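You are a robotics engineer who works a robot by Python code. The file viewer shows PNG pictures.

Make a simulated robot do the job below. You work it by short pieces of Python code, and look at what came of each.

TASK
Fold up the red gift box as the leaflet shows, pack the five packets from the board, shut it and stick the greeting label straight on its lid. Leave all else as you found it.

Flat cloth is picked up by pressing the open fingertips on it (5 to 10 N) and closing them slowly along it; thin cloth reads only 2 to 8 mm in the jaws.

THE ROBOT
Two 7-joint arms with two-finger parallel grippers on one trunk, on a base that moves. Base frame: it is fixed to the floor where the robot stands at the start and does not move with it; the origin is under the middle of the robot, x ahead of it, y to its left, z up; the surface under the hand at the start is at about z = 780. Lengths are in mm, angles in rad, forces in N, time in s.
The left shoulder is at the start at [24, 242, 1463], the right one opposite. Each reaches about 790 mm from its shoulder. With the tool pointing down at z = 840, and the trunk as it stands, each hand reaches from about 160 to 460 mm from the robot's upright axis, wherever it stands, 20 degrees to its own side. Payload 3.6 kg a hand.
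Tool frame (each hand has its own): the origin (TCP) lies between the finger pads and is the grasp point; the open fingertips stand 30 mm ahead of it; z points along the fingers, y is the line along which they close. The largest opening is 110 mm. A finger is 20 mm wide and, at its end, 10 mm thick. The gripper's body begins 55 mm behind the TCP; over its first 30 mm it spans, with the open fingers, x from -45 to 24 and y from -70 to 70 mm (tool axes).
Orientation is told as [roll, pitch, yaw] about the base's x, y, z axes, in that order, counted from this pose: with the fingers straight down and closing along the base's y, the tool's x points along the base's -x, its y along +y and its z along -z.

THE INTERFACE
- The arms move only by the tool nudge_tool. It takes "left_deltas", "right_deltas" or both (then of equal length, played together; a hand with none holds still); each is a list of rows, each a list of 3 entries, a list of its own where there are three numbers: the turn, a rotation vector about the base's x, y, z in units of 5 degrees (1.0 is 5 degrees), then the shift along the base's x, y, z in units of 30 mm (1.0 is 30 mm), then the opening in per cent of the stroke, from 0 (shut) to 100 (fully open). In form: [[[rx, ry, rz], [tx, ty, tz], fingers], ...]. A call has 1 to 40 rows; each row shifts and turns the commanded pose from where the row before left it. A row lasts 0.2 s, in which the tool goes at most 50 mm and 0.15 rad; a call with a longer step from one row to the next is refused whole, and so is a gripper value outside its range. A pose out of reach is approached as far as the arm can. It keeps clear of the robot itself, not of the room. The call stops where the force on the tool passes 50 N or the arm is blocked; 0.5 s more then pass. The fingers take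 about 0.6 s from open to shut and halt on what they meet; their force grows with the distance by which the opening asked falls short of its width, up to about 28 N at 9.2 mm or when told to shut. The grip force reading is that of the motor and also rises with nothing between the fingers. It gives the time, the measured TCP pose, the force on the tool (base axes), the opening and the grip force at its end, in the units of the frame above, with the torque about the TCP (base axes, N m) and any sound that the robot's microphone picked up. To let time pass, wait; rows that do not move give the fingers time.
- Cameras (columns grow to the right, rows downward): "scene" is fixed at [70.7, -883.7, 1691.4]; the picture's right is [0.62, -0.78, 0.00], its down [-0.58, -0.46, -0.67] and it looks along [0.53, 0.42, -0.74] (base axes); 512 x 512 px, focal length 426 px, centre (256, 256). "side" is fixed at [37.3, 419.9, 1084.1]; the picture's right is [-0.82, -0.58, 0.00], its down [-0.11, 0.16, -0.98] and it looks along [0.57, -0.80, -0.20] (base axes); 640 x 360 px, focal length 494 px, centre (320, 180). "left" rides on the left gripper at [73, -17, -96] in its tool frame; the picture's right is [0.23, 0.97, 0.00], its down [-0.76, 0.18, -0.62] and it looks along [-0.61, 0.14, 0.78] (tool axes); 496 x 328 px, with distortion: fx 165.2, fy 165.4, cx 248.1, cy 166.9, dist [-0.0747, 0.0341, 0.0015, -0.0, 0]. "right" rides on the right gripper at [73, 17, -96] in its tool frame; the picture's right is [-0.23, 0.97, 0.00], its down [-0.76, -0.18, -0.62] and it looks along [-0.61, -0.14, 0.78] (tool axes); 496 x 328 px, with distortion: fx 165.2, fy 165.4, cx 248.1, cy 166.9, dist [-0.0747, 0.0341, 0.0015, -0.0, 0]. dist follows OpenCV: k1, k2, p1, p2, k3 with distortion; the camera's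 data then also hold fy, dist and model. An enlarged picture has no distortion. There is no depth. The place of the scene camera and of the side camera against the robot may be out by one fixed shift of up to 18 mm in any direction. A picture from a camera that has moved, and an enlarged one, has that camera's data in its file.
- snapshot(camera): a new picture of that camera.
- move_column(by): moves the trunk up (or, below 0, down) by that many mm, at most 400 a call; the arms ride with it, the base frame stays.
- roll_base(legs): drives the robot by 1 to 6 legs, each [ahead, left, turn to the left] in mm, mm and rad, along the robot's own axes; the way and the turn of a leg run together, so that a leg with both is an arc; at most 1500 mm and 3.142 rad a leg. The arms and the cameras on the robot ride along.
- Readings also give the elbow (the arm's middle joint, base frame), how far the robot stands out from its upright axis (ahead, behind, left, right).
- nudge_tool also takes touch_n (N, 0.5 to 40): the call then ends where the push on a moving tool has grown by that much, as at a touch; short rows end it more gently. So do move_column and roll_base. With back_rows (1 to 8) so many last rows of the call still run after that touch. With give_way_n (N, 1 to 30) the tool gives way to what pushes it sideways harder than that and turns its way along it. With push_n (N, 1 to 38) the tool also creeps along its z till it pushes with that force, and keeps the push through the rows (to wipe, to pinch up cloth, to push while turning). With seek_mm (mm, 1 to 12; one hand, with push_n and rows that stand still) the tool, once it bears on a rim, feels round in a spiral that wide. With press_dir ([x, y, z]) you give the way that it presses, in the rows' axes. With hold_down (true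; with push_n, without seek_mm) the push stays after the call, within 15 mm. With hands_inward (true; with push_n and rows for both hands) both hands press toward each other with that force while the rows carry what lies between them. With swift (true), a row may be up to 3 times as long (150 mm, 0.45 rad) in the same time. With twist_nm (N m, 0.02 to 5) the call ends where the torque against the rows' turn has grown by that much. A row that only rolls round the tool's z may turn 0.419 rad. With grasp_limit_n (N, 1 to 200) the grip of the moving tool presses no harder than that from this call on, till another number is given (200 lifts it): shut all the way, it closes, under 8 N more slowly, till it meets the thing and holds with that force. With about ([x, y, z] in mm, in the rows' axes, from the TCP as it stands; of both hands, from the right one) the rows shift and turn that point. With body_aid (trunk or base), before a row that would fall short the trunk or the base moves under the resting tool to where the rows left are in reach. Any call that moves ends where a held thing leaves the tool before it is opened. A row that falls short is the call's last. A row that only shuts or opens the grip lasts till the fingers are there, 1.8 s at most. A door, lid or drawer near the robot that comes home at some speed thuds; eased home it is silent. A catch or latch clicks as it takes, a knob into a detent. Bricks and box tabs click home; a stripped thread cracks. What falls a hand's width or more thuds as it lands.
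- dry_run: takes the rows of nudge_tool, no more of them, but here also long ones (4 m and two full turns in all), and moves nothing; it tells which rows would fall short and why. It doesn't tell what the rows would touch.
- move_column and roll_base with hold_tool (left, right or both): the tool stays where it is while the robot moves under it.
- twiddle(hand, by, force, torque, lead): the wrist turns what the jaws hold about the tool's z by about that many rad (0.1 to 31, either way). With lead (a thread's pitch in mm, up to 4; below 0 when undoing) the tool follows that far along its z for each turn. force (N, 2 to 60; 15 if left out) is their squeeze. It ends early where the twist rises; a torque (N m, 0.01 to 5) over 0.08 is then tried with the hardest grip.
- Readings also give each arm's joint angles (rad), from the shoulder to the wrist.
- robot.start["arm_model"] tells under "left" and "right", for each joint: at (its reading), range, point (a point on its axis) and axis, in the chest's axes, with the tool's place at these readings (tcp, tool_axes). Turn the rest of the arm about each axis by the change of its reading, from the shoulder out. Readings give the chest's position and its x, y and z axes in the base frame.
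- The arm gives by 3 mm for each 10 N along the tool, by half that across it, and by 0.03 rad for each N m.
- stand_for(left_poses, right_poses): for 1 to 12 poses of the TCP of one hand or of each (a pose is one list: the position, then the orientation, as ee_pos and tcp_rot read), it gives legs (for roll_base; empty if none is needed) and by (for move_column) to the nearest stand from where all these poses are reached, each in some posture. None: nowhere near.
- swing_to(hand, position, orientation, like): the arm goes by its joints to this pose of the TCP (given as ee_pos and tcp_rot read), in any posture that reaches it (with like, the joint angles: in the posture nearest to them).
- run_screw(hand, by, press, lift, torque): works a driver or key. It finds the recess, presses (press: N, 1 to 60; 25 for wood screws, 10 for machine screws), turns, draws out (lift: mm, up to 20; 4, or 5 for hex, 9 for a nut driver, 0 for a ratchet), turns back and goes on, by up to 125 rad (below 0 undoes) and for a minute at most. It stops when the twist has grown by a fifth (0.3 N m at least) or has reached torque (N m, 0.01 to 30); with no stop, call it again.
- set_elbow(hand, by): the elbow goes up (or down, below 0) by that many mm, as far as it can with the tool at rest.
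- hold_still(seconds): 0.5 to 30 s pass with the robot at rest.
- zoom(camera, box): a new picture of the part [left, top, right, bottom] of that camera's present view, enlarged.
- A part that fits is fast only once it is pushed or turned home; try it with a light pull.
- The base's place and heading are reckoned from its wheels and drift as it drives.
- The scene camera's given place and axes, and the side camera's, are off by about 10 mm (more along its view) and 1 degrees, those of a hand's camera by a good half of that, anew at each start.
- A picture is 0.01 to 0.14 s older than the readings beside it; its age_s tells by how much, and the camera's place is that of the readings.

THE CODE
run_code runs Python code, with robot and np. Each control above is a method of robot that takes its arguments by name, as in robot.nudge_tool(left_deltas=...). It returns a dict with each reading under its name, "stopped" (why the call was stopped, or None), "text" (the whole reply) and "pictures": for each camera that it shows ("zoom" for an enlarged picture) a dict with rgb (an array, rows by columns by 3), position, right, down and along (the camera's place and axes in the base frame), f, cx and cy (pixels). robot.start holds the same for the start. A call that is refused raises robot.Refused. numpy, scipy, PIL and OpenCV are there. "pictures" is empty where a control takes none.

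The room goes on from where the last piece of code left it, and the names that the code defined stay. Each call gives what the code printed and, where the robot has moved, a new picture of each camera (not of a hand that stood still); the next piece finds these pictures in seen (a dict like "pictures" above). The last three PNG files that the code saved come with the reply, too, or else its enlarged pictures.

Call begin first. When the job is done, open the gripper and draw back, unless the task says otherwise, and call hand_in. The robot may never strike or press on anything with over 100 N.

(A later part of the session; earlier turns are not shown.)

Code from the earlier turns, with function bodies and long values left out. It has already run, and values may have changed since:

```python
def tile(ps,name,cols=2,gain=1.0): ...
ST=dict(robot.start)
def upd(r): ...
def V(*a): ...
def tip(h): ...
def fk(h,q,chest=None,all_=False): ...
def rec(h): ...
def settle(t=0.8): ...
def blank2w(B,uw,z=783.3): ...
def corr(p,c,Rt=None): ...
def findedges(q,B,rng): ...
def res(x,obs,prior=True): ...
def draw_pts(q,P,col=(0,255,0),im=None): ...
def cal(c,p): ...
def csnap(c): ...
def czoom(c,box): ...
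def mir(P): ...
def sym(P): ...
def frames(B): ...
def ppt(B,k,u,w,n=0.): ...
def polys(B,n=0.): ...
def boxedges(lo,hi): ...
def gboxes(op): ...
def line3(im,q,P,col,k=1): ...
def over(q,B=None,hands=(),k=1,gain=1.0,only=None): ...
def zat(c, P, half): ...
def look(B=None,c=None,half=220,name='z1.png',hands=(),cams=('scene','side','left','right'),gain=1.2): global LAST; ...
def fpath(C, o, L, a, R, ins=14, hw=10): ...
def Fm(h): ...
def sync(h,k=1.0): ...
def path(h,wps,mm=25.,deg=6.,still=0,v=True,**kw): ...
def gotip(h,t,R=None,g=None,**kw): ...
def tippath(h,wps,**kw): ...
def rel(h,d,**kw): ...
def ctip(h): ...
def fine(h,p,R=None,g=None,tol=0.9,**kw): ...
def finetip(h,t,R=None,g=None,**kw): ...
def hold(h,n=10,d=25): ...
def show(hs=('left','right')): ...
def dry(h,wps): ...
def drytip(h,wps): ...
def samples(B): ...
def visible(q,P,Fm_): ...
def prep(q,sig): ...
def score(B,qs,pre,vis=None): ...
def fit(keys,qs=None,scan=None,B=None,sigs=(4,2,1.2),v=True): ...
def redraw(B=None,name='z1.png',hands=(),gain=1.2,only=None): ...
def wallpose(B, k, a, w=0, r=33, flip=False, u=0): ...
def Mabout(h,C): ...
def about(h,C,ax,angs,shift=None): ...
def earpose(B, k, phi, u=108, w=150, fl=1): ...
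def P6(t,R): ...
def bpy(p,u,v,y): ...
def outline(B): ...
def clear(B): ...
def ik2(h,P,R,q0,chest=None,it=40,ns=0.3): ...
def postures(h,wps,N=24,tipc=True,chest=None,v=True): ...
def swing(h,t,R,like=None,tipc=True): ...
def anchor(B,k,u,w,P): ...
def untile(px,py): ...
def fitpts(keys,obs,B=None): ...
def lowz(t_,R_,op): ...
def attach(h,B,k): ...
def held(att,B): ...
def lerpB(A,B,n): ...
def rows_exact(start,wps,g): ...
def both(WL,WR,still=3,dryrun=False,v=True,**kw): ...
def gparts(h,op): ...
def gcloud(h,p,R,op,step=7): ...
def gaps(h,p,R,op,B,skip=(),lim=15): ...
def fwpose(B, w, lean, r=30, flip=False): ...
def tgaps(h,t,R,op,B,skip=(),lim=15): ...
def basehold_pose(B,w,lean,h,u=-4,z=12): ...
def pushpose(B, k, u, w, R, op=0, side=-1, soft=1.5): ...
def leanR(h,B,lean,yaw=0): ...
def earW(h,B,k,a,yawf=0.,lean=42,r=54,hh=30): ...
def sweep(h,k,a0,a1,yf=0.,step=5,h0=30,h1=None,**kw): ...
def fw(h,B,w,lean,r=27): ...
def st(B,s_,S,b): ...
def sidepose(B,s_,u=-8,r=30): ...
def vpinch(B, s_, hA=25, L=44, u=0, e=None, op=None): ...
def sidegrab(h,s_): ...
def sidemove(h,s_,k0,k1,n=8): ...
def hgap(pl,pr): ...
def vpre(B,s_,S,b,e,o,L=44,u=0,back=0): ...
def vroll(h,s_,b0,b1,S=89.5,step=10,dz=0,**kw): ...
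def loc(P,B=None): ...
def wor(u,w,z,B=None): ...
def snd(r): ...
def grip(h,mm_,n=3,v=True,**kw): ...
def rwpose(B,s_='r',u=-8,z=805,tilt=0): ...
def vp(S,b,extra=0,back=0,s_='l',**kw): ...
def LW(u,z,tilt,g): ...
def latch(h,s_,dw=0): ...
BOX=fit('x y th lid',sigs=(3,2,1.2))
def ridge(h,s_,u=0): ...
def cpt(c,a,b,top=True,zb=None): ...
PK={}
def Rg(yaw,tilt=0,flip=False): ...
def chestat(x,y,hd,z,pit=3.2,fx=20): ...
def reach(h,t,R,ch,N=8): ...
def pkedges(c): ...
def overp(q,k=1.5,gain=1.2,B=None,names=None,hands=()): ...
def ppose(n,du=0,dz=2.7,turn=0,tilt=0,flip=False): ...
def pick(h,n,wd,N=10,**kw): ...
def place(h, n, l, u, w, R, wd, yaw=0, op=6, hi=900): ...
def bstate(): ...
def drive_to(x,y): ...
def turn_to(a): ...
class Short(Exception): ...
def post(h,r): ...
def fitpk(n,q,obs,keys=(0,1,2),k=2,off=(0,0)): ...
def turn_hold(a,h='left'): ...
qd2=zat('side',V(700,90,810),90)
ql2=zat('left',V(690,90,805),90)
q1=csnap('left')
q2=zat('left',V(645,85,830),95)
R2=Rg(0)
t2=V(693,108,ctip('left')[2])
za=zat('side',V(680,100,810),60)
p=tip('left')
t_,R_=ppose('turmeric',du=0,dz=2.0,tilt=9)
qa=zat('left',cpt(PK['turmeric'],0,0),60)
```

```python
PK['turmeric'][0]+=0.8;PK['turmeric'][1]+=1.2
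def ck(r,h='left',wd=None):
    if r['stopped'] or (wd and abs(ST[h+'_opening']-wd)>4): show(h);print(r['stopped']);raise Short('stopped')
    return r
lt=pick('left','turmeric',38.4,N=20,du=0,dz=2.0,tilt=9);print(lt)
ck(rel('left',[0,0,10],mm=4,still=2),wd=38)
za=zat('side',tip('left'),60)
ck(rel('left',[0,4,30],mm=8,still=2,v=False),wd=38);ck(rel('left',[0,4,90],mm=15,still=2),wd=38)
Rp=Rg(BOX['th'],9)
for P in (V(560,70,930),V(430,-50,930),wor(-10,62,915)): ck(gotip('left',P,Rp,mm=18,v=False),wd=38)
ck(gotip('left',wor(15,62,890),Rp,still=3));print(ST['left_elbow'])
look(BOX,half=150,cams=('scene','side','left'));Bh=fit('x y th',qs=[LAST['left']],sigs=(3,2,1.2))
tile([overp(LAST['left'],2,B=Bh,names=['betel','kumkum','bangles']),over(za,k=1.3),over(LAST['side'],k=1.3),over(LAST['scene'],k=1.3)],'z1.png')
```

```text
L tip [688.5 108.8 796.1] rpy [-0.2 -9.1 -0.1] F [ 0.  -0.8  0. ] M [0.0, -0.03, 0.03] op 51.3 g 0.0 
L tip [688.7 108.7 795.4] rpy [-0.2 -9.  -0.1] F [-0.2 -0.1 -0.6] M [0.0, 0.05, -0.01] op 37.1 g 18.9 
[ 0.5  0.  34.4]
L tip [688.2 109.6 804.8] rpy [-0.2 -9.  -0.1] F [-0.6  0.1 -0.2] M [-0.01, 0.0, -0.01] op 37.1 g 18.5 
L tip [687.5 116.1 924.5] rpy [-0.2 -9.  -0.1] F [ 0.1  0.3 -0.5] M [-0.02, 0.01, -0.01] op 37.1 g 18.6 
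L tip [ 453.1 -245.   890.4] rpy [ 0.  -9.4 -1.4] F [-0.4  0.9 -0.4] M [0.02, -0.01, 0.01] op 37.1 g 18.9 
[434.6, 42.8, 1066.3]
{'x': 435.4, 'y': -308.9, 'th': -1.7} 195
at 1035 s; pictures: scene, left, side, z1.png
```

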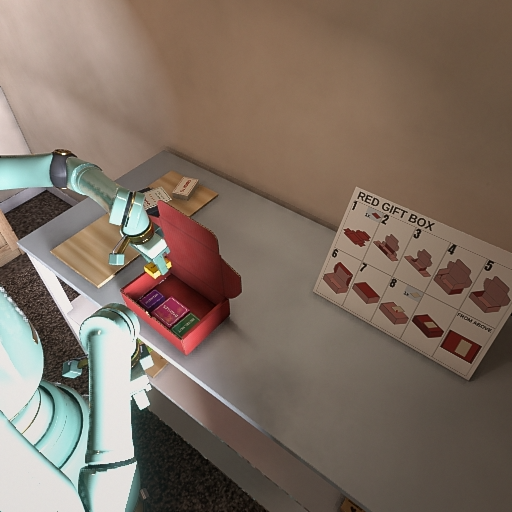

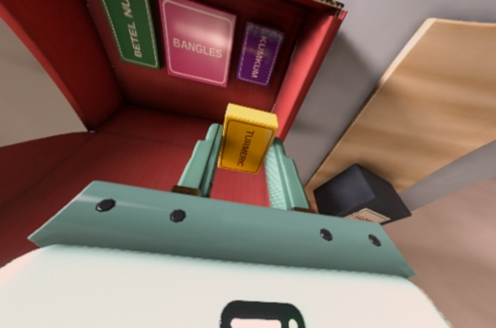

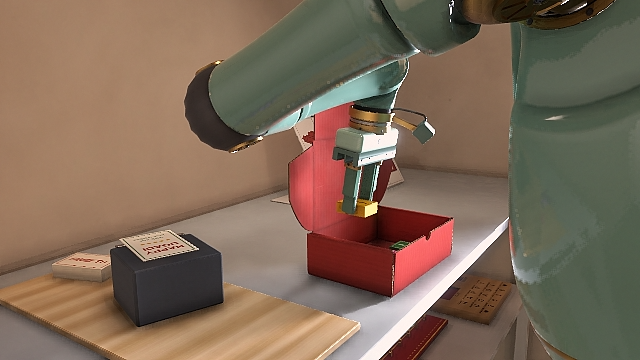

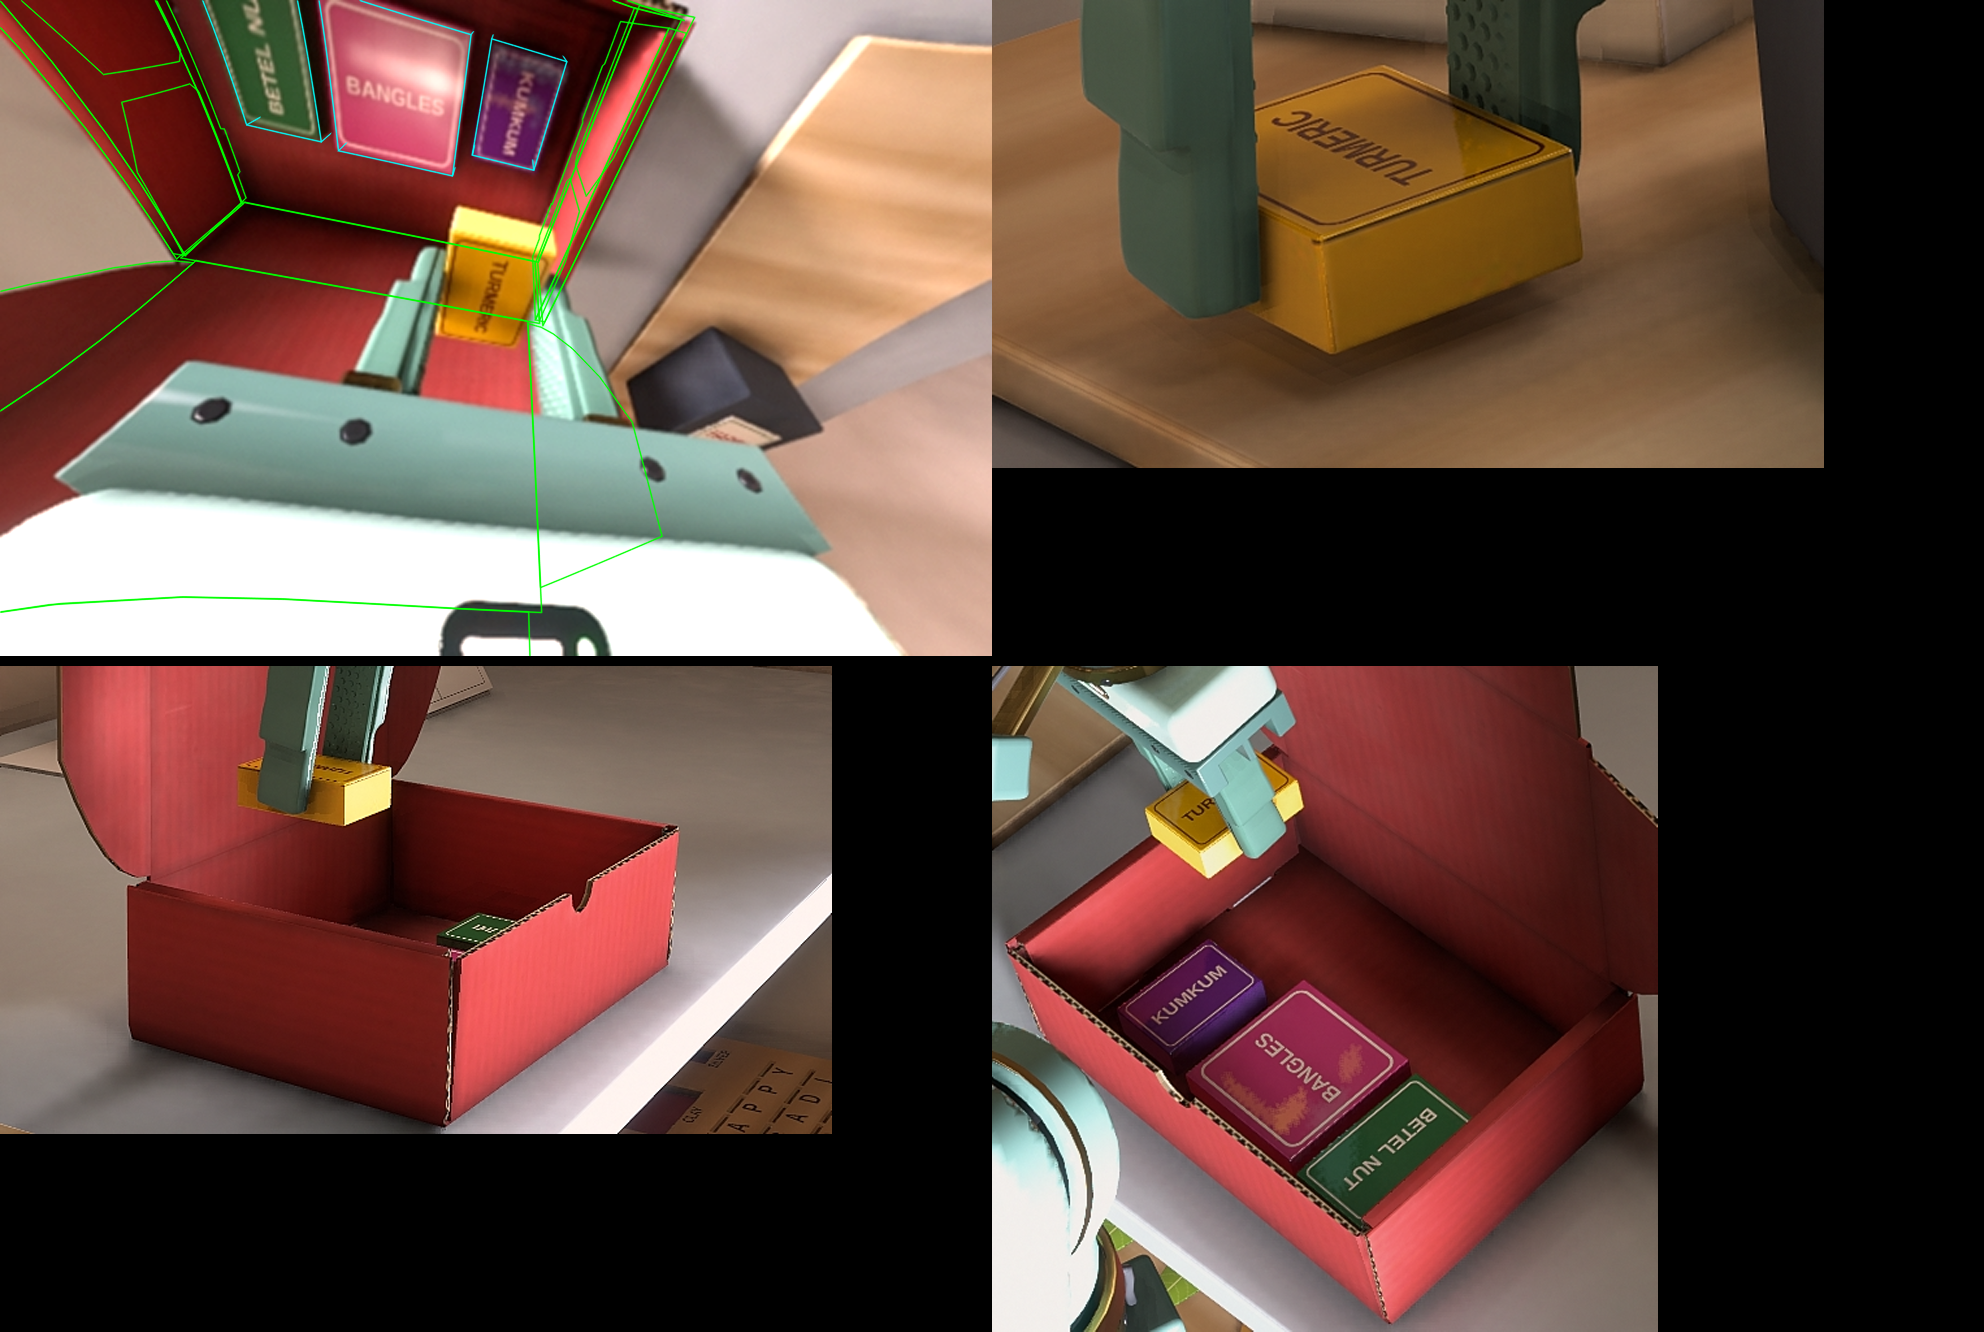

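```python
Bfix=dict(BOX);BOX.update(x=436.3,y=-308.3,th=-1.6)
Rp=Rg(BOX['th'],9)
print(tgaps('left',wor(35,64,787),Rp,44,BOX))
place('left','turmeric',lt,35,64,Rp,38,hi=890)
print(ST['left_elbow'])
gotip('left',wor(5,-10,900),Rg(BOX['th'],12),100,still=3)
q=csnap('left');tile([overp(q,2,B=BOX,names=['betel','kumkum','bangles','turmeric']),overp(zat('left',wor(35,0,790),110),2,B=BOX,names=['betel','kumkum','bangles','turmeric'])],'z1.png')
```

```text
[(2, 'f1', 'base'), (2, 'f2', 'base'), (5, 'f1', 'table'), (5, 'f2', 'table'), (5, 'g1', 'Il'), (5, 'g1', 'ml')]
L tip [ 473.6 -245.1  787.4] rpy [-0.2 -8.9 -1.8] F [ 1.1  0.1 -0.1] M [0.0, 0.0, 0.03] op 37.1 g 19.3 STOP: stopped in row 11 (left hand): the force on the tool changed by as muc
set at [ 35.7  64.2 783. ]
L tip [ 473.3 -244.6  786.9] rpy [-0.2 -8.8 -1.8] F [-0.4 -0.1 -0.6] M [-0.03, -0.01, 0.03] op 43.9 g 0.1 
[436.1, 41.2, 1067.9]
L tip [ 440.2 -317.7  900.3] rpy [  0.1 -12.3  -1.5] F [ 0.4  0.3 -0.1] M [-0.02, -0.02, -0.01] op 110.0 g 0.3
at 1048 s; pictures: scene, left, side, z1.png
```

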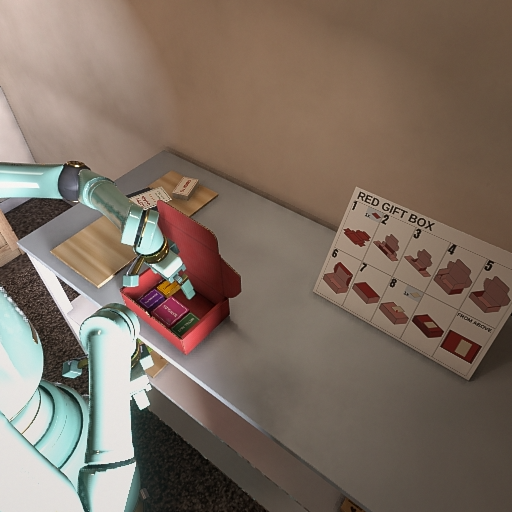

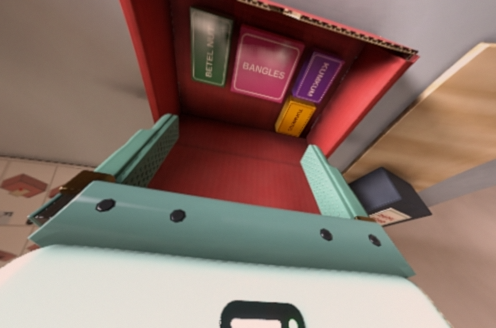

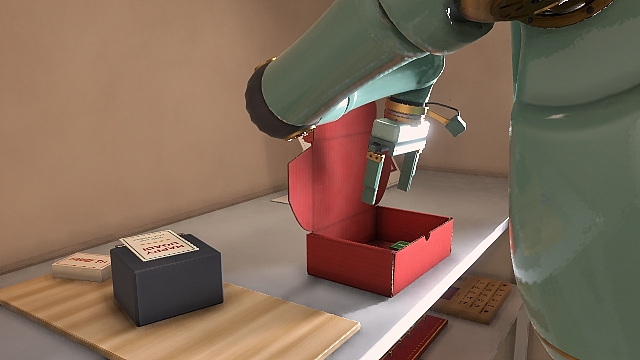

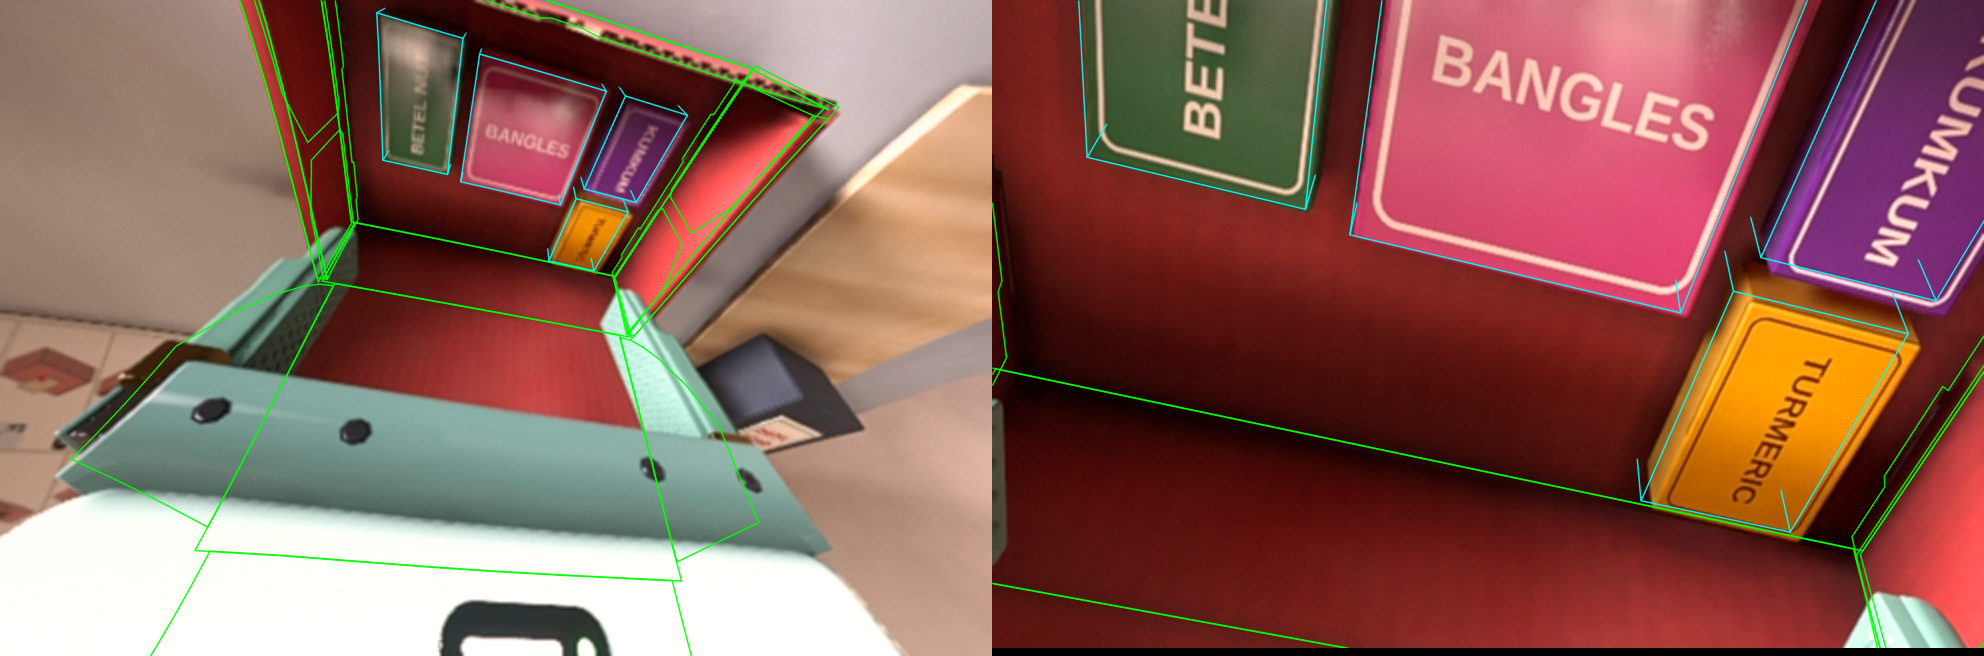

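```python
for P,R_ in ((wor(-15,50,930),Rg(0,5)),(V(430,-50,935),Rg(0)),(V(620,30,935),Rg(-30))): ck(gotip('left',P,R_,v=False))
r=upd(robot.move_column(by=-50,hold_tool='both'));print(r['stopped']);settle(0.5);sync('left');sync('right')
turn_hold(-52);show();print(ST['left_elbow'],ST['left_joint angles'],ST['chest position'])
PK['sweets'][0]-=4;PK['sweets'][1]-=2
t_,R_=ppose('sweets',turn=-90,tilt=15,dz=2.0)
W=[(t_+[0,0,135],R_),(t_,R_)];d=drytip('left',W);print(d)
if 'every' in d:
    ck(gotip('left',*W[0],100,v=False));finetip('left',t_+[0,0,50],R_)
    qa=zat('left',cpt(PK['sweets'],0,0),75)
    tile([overp(qa,2,names=['sweets']),over(zat('side',V(760,20,850),110),k=1.5)],'z1.png')
```

```text
None
None [   3.6 -143.2   -0.9] -52.25375091593108
L tip [619.5  27.1 934. ] rpy [  0.1  -0.1 -30.4] F [-0.1  0.6  0.4] M [0.01, 0.0, 0.01] op 110.0 g 0.1 
R tip [   4.9 -520.7  879.3] rpy [ -0.1  -0.1 -51.9] F [ 0.  -0.4  0. ] M [0.0, 0.03, 0.01] op 54.7 g 0.1 
[418.7, 176.5, 1306.6] [0.724, 2.107, -1.148, 1.932, 2.183, -1.152, 0.534] [34.0, -183.0, 1188.7]
every row is in reach
at 1067 s; pictures: scene, right, left, side, z1.png
```

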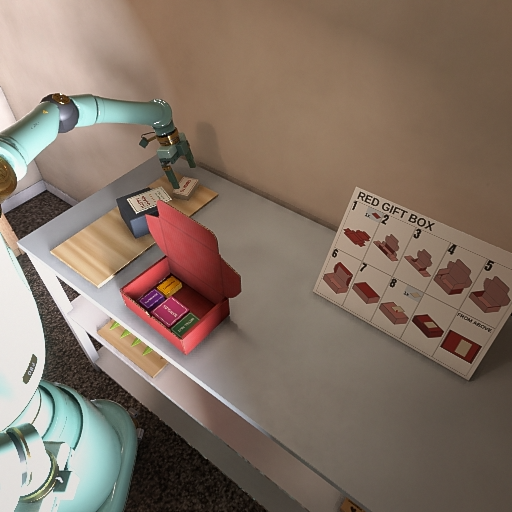

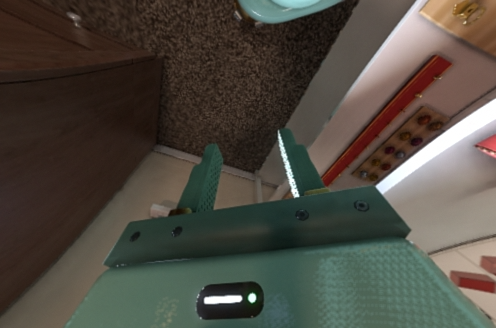

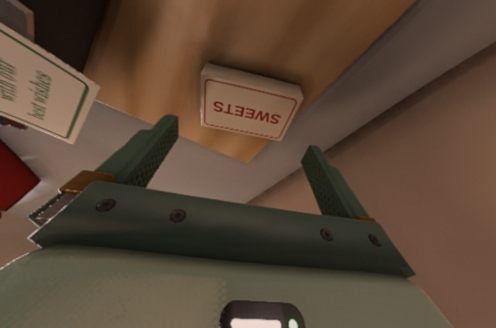

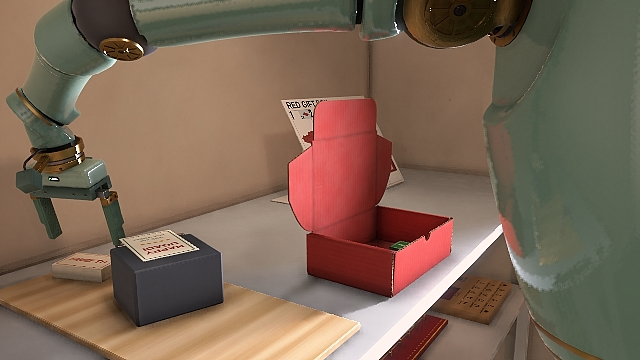

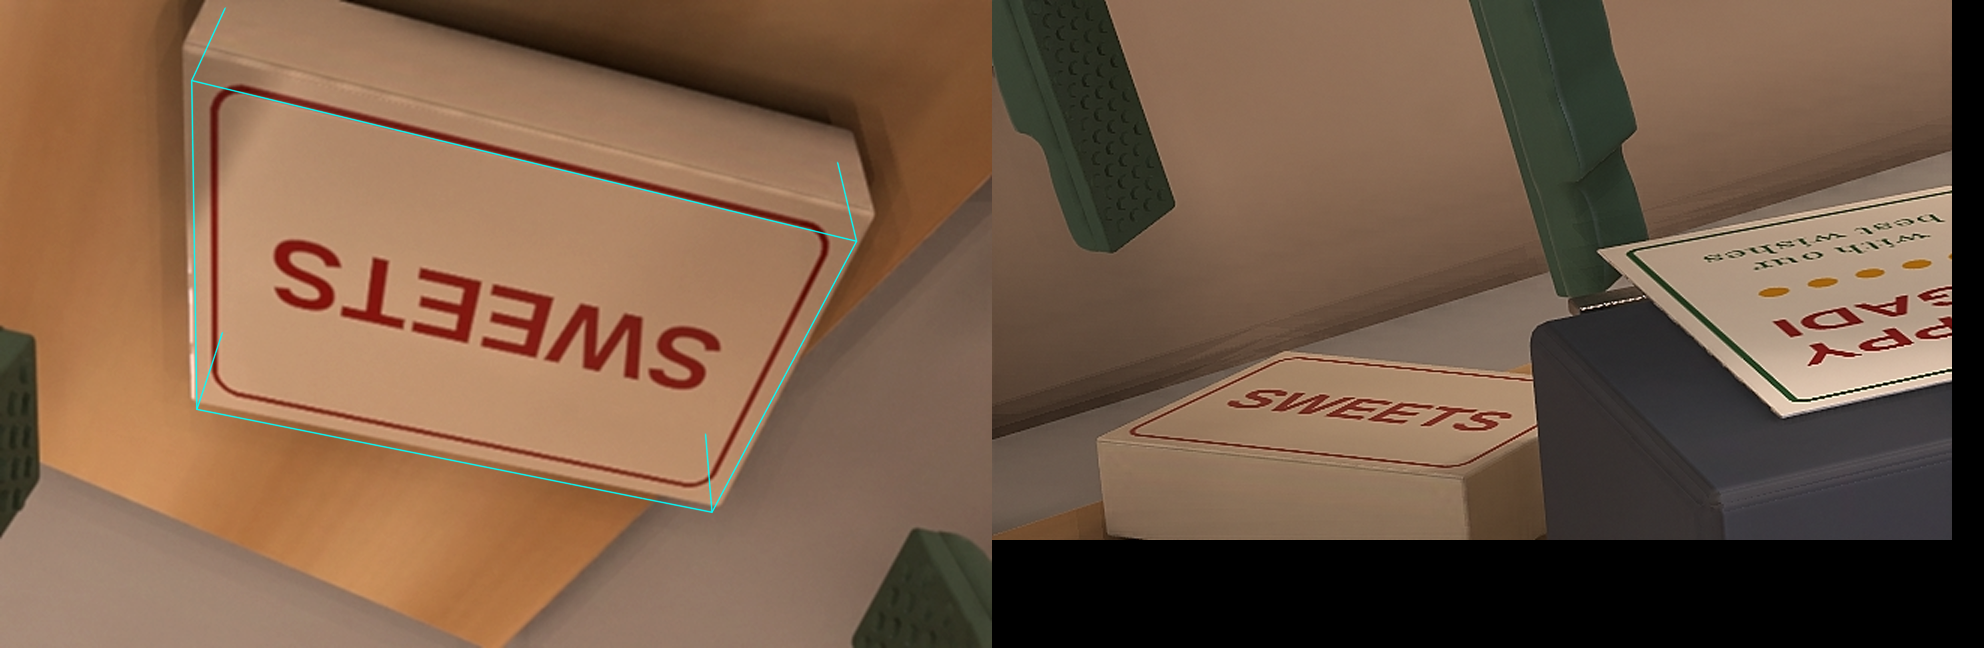

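```python
ob=[(-1,1,183,44),(1,1,874,214),(1,-1,720,506),(-1,-1,192,401)]
c0=PK['sweets'].copy();fitpk('sweets',qa,ob,keys=(0,1,2,5));c1=PK['sweets'].copy();PK['sweets']=c0.copy();fitpk('sweets',qa,ob,keys=(0,1,2,3,4))
t_,R_=ppose('sweets',turn=-90,tilt=15,dz=2.0)
finetip('left',t_+[0,0,24],R_,touch_n=3,mm=6);show('left')
qa=zat('left',cpt(PK['sweets'],0,0),75)
tile([overp(qa,2,names=['sweets']),overp(zat('side',V(770,20,830),90),1.5,hands=['left'],names=['sweets']),overp(zat('scene',V(770,20,830),100),1.3,hands=['left'],names=['sweets'])],'z1.png')
```

```text
sweets [790.7  23.7  20.5  89.8  54.2 814.5 791. ] moved [-2.3  4.9  0.1  0.   0.   3.   0. ] rms 1.5
sweets [791.8  21.6  20.5  91.2  56.7 811.5 791. ] moved [-1.2  2.7  0.1  1.4  2.5  0.   0. ] rms 0.3
L tip [792.   22.3 820. ] rpy [  0.  -15.  -69.6] F [ 0.3  0.4 -0.1] M [-0.02, -0.05, 0.04] op 110.0 g 0.0
at 1070 s; pictures: scene, left, side, z1.png
```

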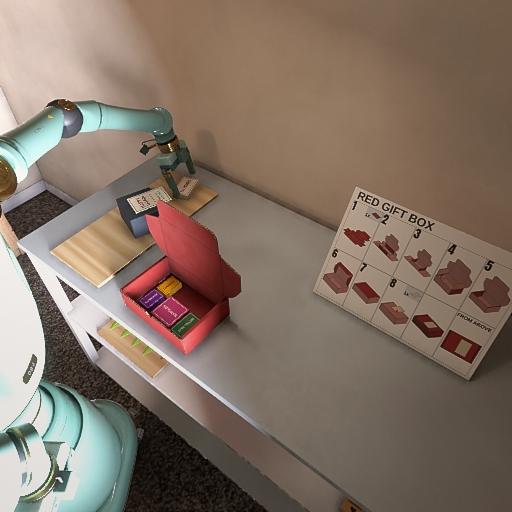

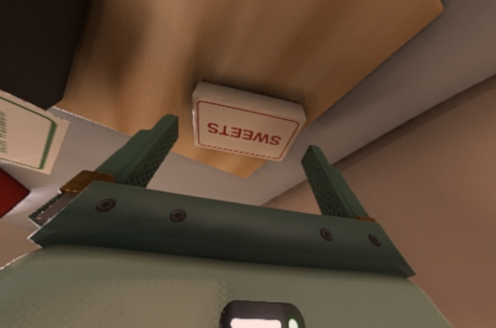

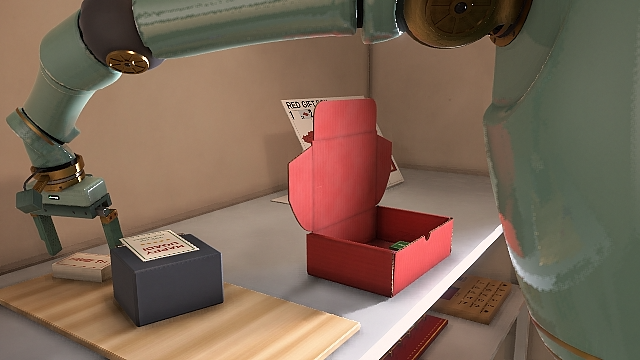

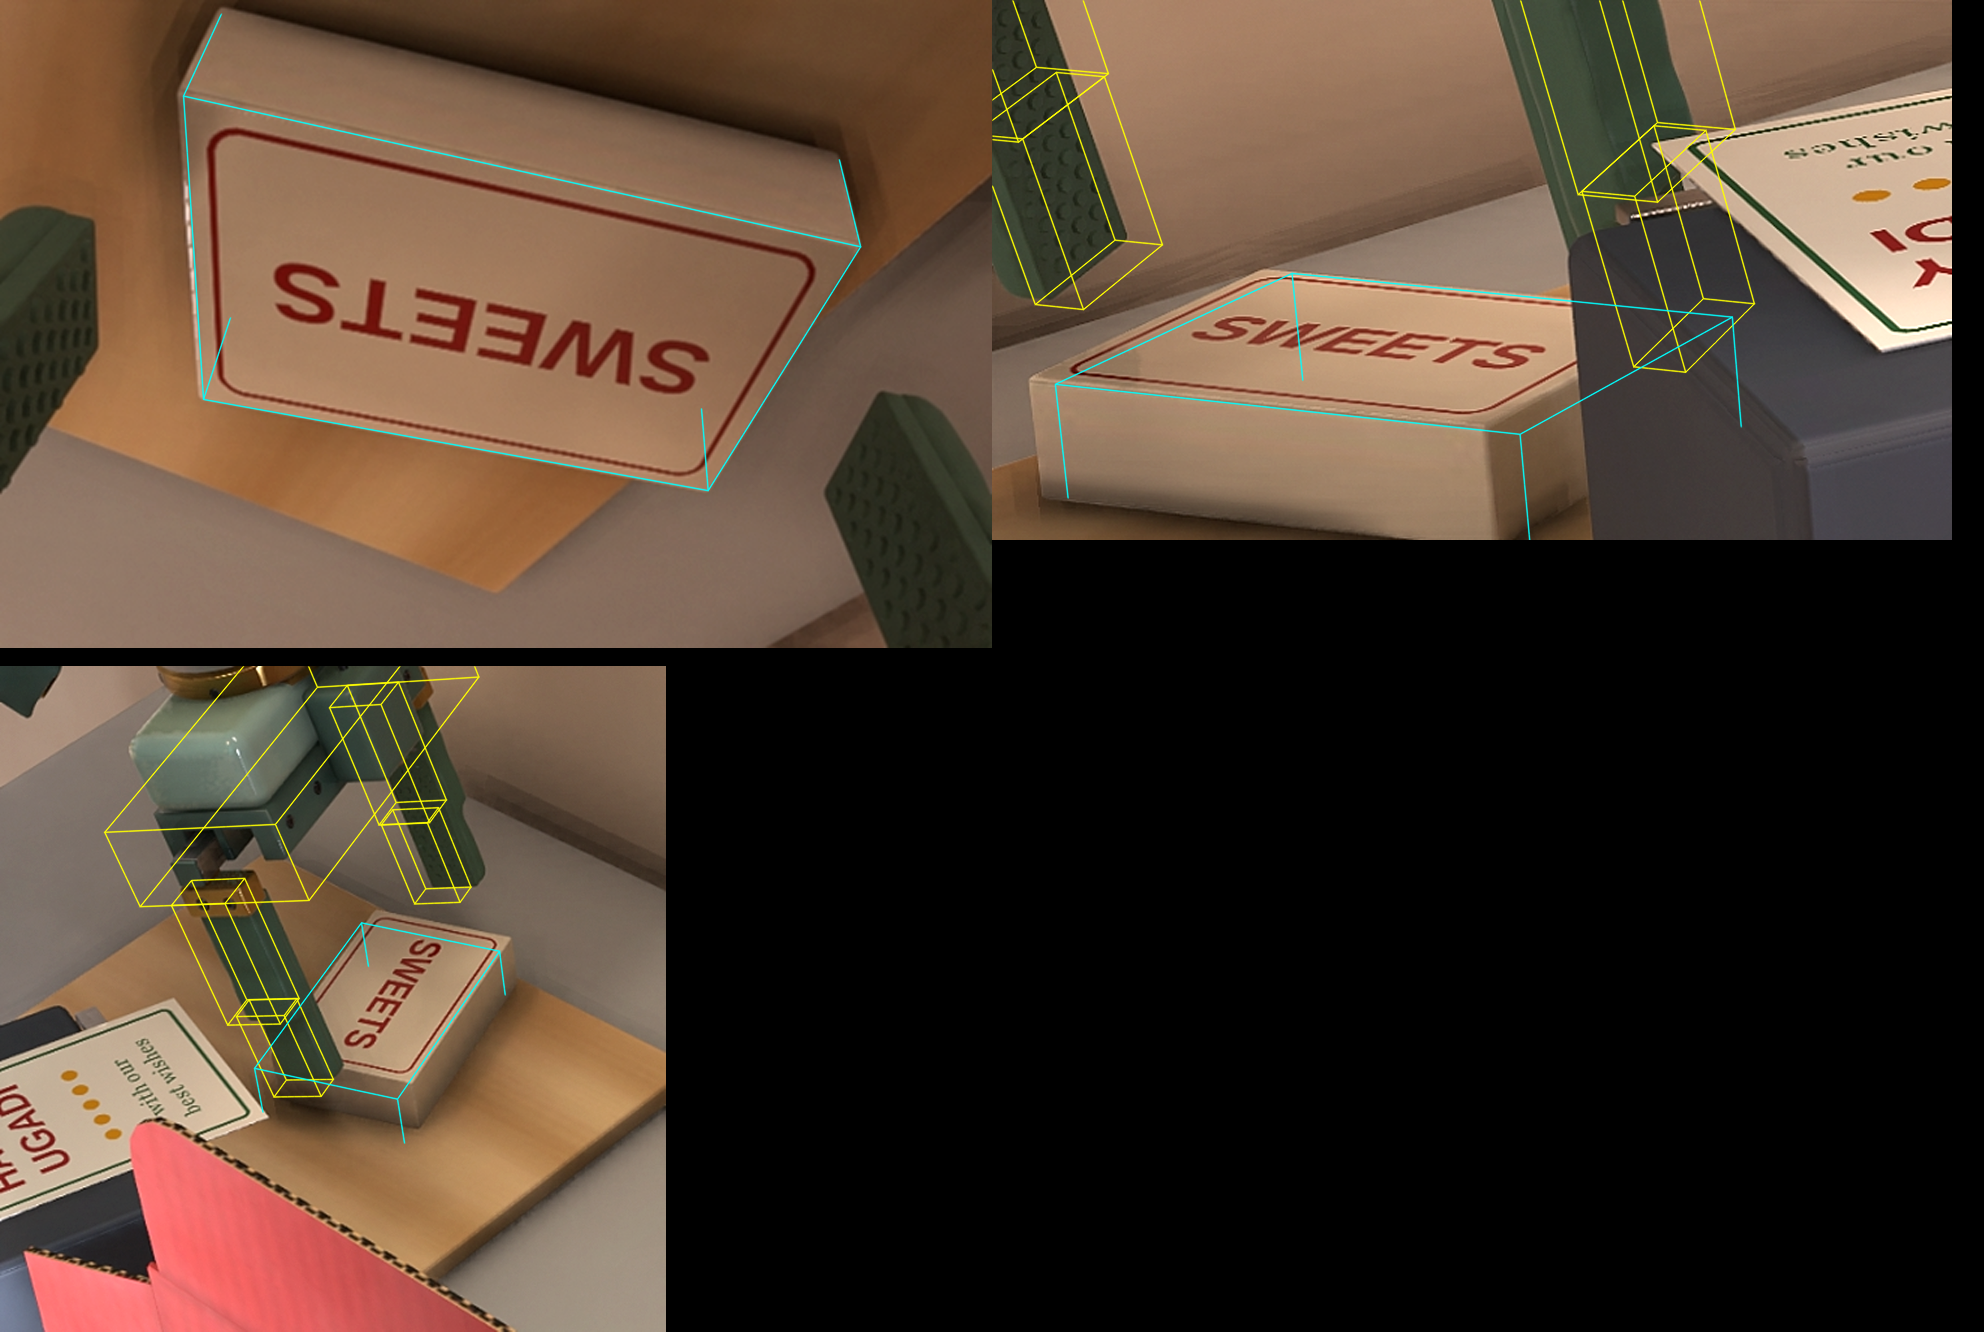

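```python
ls=pick('left','sweets',91,N=24,turn=-90,tilt=15,dz=2.0);print(ls)
wd=ST['left_opening'];assert wd>84
ck(rel('left',[0,0,10],mm=4,still=2),wd=wd)
za=zat('left',tip('left'),75);zb=zat('side',tip('left'),80)
ck(rel('left',[0,0,30],mm=8,still=2,v=False),wd=wd);ck(rel('left',[0,0,95],mm=15,still=2),wd=wd)
ck(gotip('left',V(610,50,935),Rg(-25,15),mm=15,deg=4,still=2),wd=wd)
turn_hold(-21);show();print(ST['left_elbow'],ST['chest position'])
tile([over(za,k=1.5),over(zb,k=1.3),over(zat('left',tip('left'),75),k=1.5)],'z1.png')
```

```text
L tip [790.2  22.2 795.5] rpy [  0.  -14.8 -69.1] F [ 0.   0.  -0.4] M [-0.03, -0.01, -0.03] op 104.2 g 0.2 
L tip [790.5  22.5 795.3] rpy [  0.  -15.  -69.5] F [0.8 0.3 1.3] M [0.05, 0.02, 0.01] op 89.3 g 21.1 
[-0.1  0.  34.5]
L tip [792.4  21.6 804.7] rpy [  0.  -15.1 -69.5] F [ 0.2  0.5 -0.5] M [0.03, -0.01, 0.01] op 89.3 g 21.9 
L tip [792.   22.6 931.8] rpy [  0.  -15.1 -69.5] F [ 0.1 -0.4 -0.8] M [0.05, 0.01, 0.04] op 89.2 g 21.5 
L tip [611.6  50.  935.7] rpy [  0.1 -14.7 -25.3] F [-0.4  0.9 -0.7] M [0.01, -0.04, 0.01] op 89.2 g 21.9 
None [   4.  -141.4   -0.6] -32.20022808635227
L tip [610.   50.9 935.8] rpy [ -0.1 -15.  -24.7] F [-0.5  0.3 -0.8] M [-0.02, 0.01, 0.0] op 89.2 g 21.9 
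R tip [ 134.2 -497.3  880.2] rpy [ -0.1  -0.1 -32.1] F [-0.5 -0.1  0.2] M [-0.03, 0.01, -0.05] op 54.7 g 0.0 
[372.7, 275.8, 1242.8] [48.8, -169.3, 1190.9]
at 1087 s; pictures: scene, right, left, side, z1.png
```

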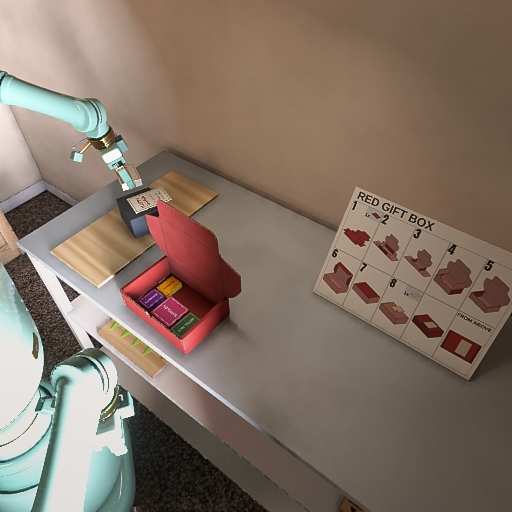

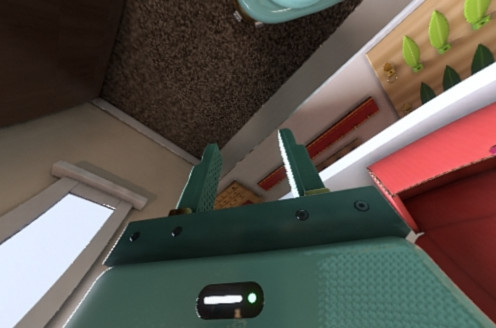

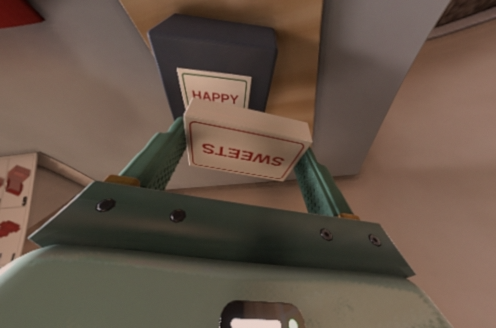

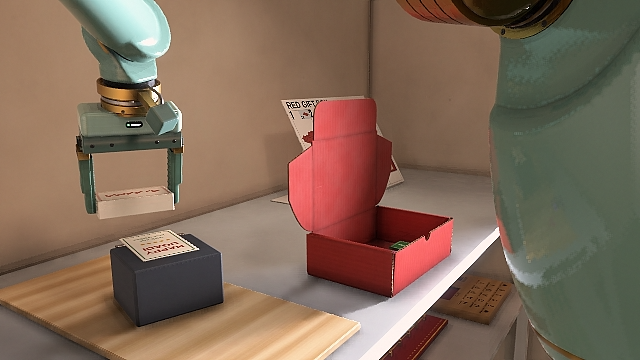

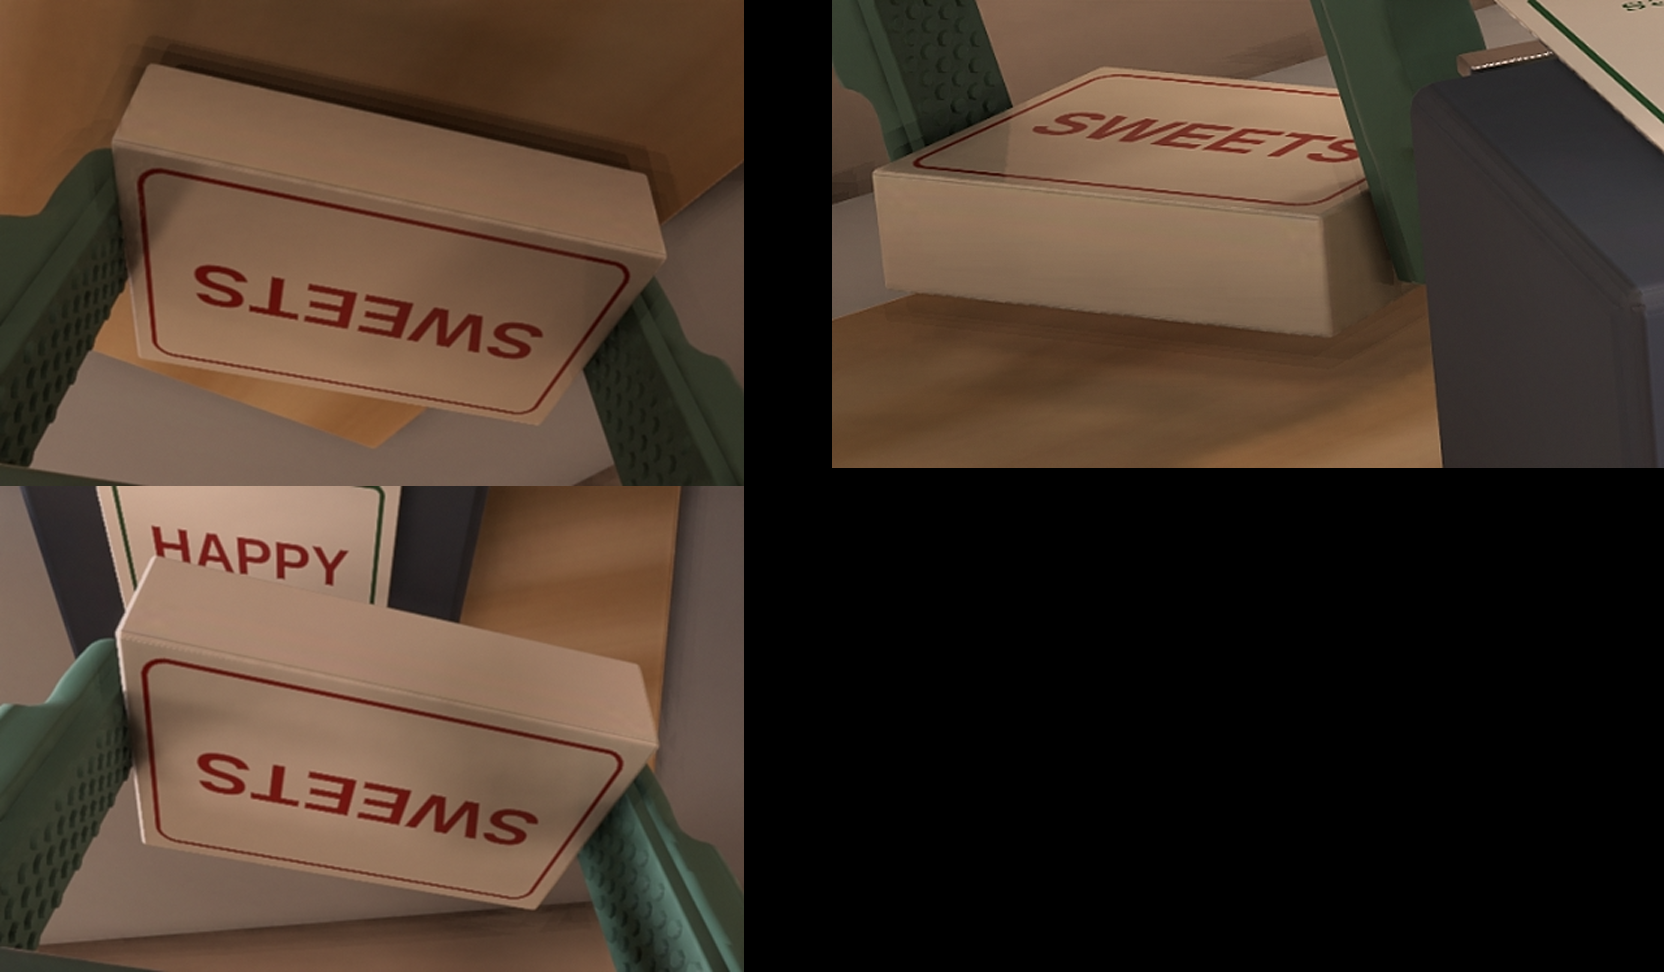

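```python
ck(gotip('left',V(520,30,950),Rg(-25,15),mm=15,deg=4,still=2),wd=wd)
turn_to(-17);print(tip('left'),ST['left_elbow'],ST['left_opening'])
drive_to(0,-310);print(tip('left'),ST['left_elbow'],ST['left_opening'])
turn_to(0);settle(0.8);sync('left');sync('right');show();print(ST['left_elbow'],ST['right_elbow'],ST['chest position'],ST['left_joint angles'],ST['right_joint angles'])
ck(gotip('left',V(360,-20,950),Rg(-1.5,15),mm=15,deg=4,still=2),wd=wd)
Rn=Rg(BOX['th'],5);W=[(wor(-30,-60,930),Rn),(wor(20,0,900),Rn)];print(drytip('right',W+[(wor(35,0,788),Rn)]))
tippath('right',[(V(330,-480,930),Rn,0)]+W,still=3)
look(BOX,half=150,hands=['right']);Bh=fit('x y th',qs=[LAST['right']],sigs=(3,2,1.2))
tile([overp(LAST['right'],2,B=Bh,names=['betel','kumkum','bangles','turmeric']),overp(zat('right',wor(0,0,795),90),2,B=Bh,names=['betel','kumkum','bangles','turmeric'])],'z1.png')
```

```text
L tip [520.3  28.2 950.1] rpy [ -0.1 -14.9 -24.7] F [ 0.1 -0.3 -0.8] M [0.0, 0.0, 0.01] op 89.2 g 21.5 
None [   1.1 -143.3   -0.3]
[456.1 158.8 948.8] [226.2, 349.3, 1306.5] 89.2
None [   0.9 -308.7   -0.3]
[454.   -7.6 949.6] [222.2, 182.1, 1309.0] 89.2
None [   1.8 -306.6    0. ]
L tip [346.8 113.6 949.9] rpy [ -0.1 -14.8   7.8] F [-0.3 -1.5 -1.3] M [-0.04, 0.04, 0.02] op 89.2 g 21.6 
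R tip [ 302.  -536.9  879.4] rpy [-0.1 -0.1  0.2] F [-1.2 -0.9 -0.6] M [0.0, 0.02, -0.04] op 54.7 g 0.0 
[67.8, 222.8, 1307.2] [166.7, -766.0, 984.7] [54.1, -307.9, 1190.7] [0.384, 2.0, -0.602, 2.381, 1.679, -1.009, 1.147] [0.466, 0.824, -0.576, 2.505, 2.236, -2.787, 2.36]
SHORT ['left hand out of reach, approached as far as the arm can: row 8 (row 8: joint 4 at its end (1 is at the shoulder); short by 16.0 mm and 0.017 rad)']
L tip [357.5   9.8 949.6] rpy [ -0.2 -15.    0.2] F [-0.3  0.3 -0.6] M [-0.02, 0.0, 0.0] op 89.2 g 22.4 
Traceback (most recent call last):
  File "code19", line 24, in gotip
    return go(h,np.array(t,float)-30*R[:,2],R,g,**kw)
  File "code6", line 48, in go
    def go(h,p,R=None,g=None,**kw): return path(h,[(p,R,g)],**kw)
                                           ~~~~^^^^^^^^^^^^^^^^^^
  File "code19", line 19, in path
    r=run_rows(h,rows,**kw);CMD[h]=(np.array(wps[-1][0],float),wps[-1][1]);post(h,r)
                                                                           ~~~~^^^^^
  File "code131", line 5, in post
    if any(h+' hand' in l and ('reach' in l or 'short' in l) for l in r['text'].split('\n')): show(h);raise Short(h)
                                                                                                      ^^^^^^^^^^^^^^
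Short: left
at 1096 s; pictures: scene, right, left, side
```

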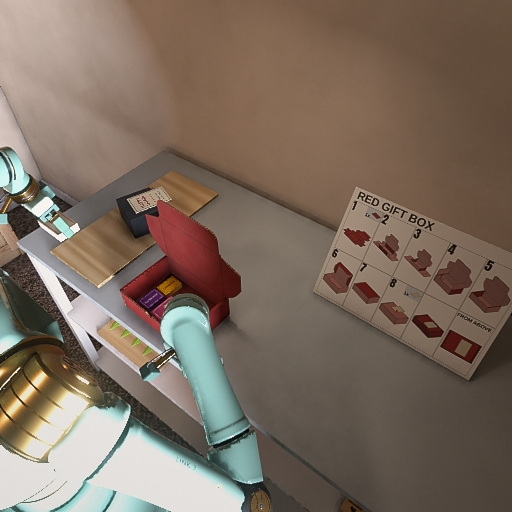

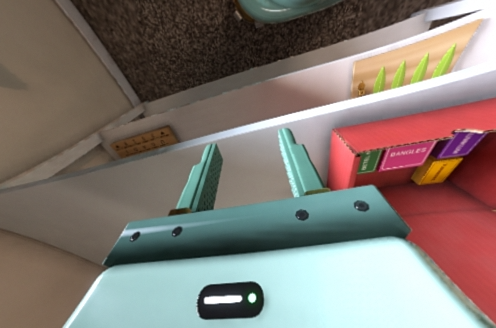

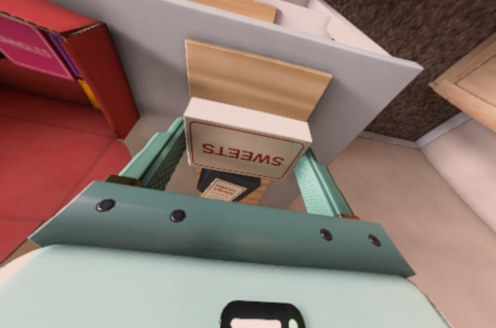

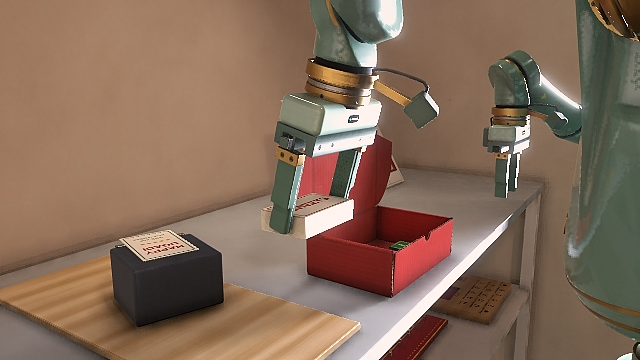

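```python
r=upd(robot.move_column(by=135));settle(0.8);sync('left');sync('right');show();print(ST['chest position'])
ck(gotip('left',V(360,-10,980),Rg(-1.5,15),mm=15,deg=4,still=2),wd=wd)
Rn=Rg(BOX['th'],5);W=[(wor(-30,-60,950),Rn,0),(wor(20,0,900),Rn)];d=drytip('right',W+[(wor(35,0,788),Rn)]);print(d)
tippath('right',W,still=3)
look(BOX,half=150,hands=['right']);Bh=fit('x y th',qs=[LAST['right']],sigs=(3,2,1.2))
tile([overp(LAST['right'],2,B=Bh,names=['betel','kumkum','bangles','turmeric']),overp(zat('right',wor(0,0,795),90),2,B=Bh,names=['betel','kumkum','bangles','turmeric']),over(LAST['side'],hands=['right'],k=1.5)],'z1.png')
```

```text
L tip [ 358.    11.4 1084.6] rpy [ -0.1 -15.    0.2] F [ 0.1 -0.6 -1.8] M [-0.03, 0.02, 0.0] op 89.2 g 22.0 
R tip [ 301.9 -537.3 1014.4] rpy [-0.1 -0.1  0.4] F [-0.9  0.8  0.4] M [-0.02, -0.01, 0.02] op 54.7 g 0.0 
[21.0, -307.0, 1325.4]
L tip [360.4 -11.3 978.4] rpy [ -0.3 -15.   -1.1] F [ 0.2 -0.2 -0.7] M [0.01, 0.02, 0.02] op 89.2 g 21.5 
every row is in reach
R tip [ 457.1 -310.9  900.4] rpy [ 0.1 -4.8 -1.4] F [-0.9  0.5  0.4] M [0.01, 0.0, 0.03] op 0.0 g 19.5 
{'x': 435.6, 'y': -307.0, 'th': -1.8} 300
at 1105 s; pictures: scene, right, left, side, z1.png
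```

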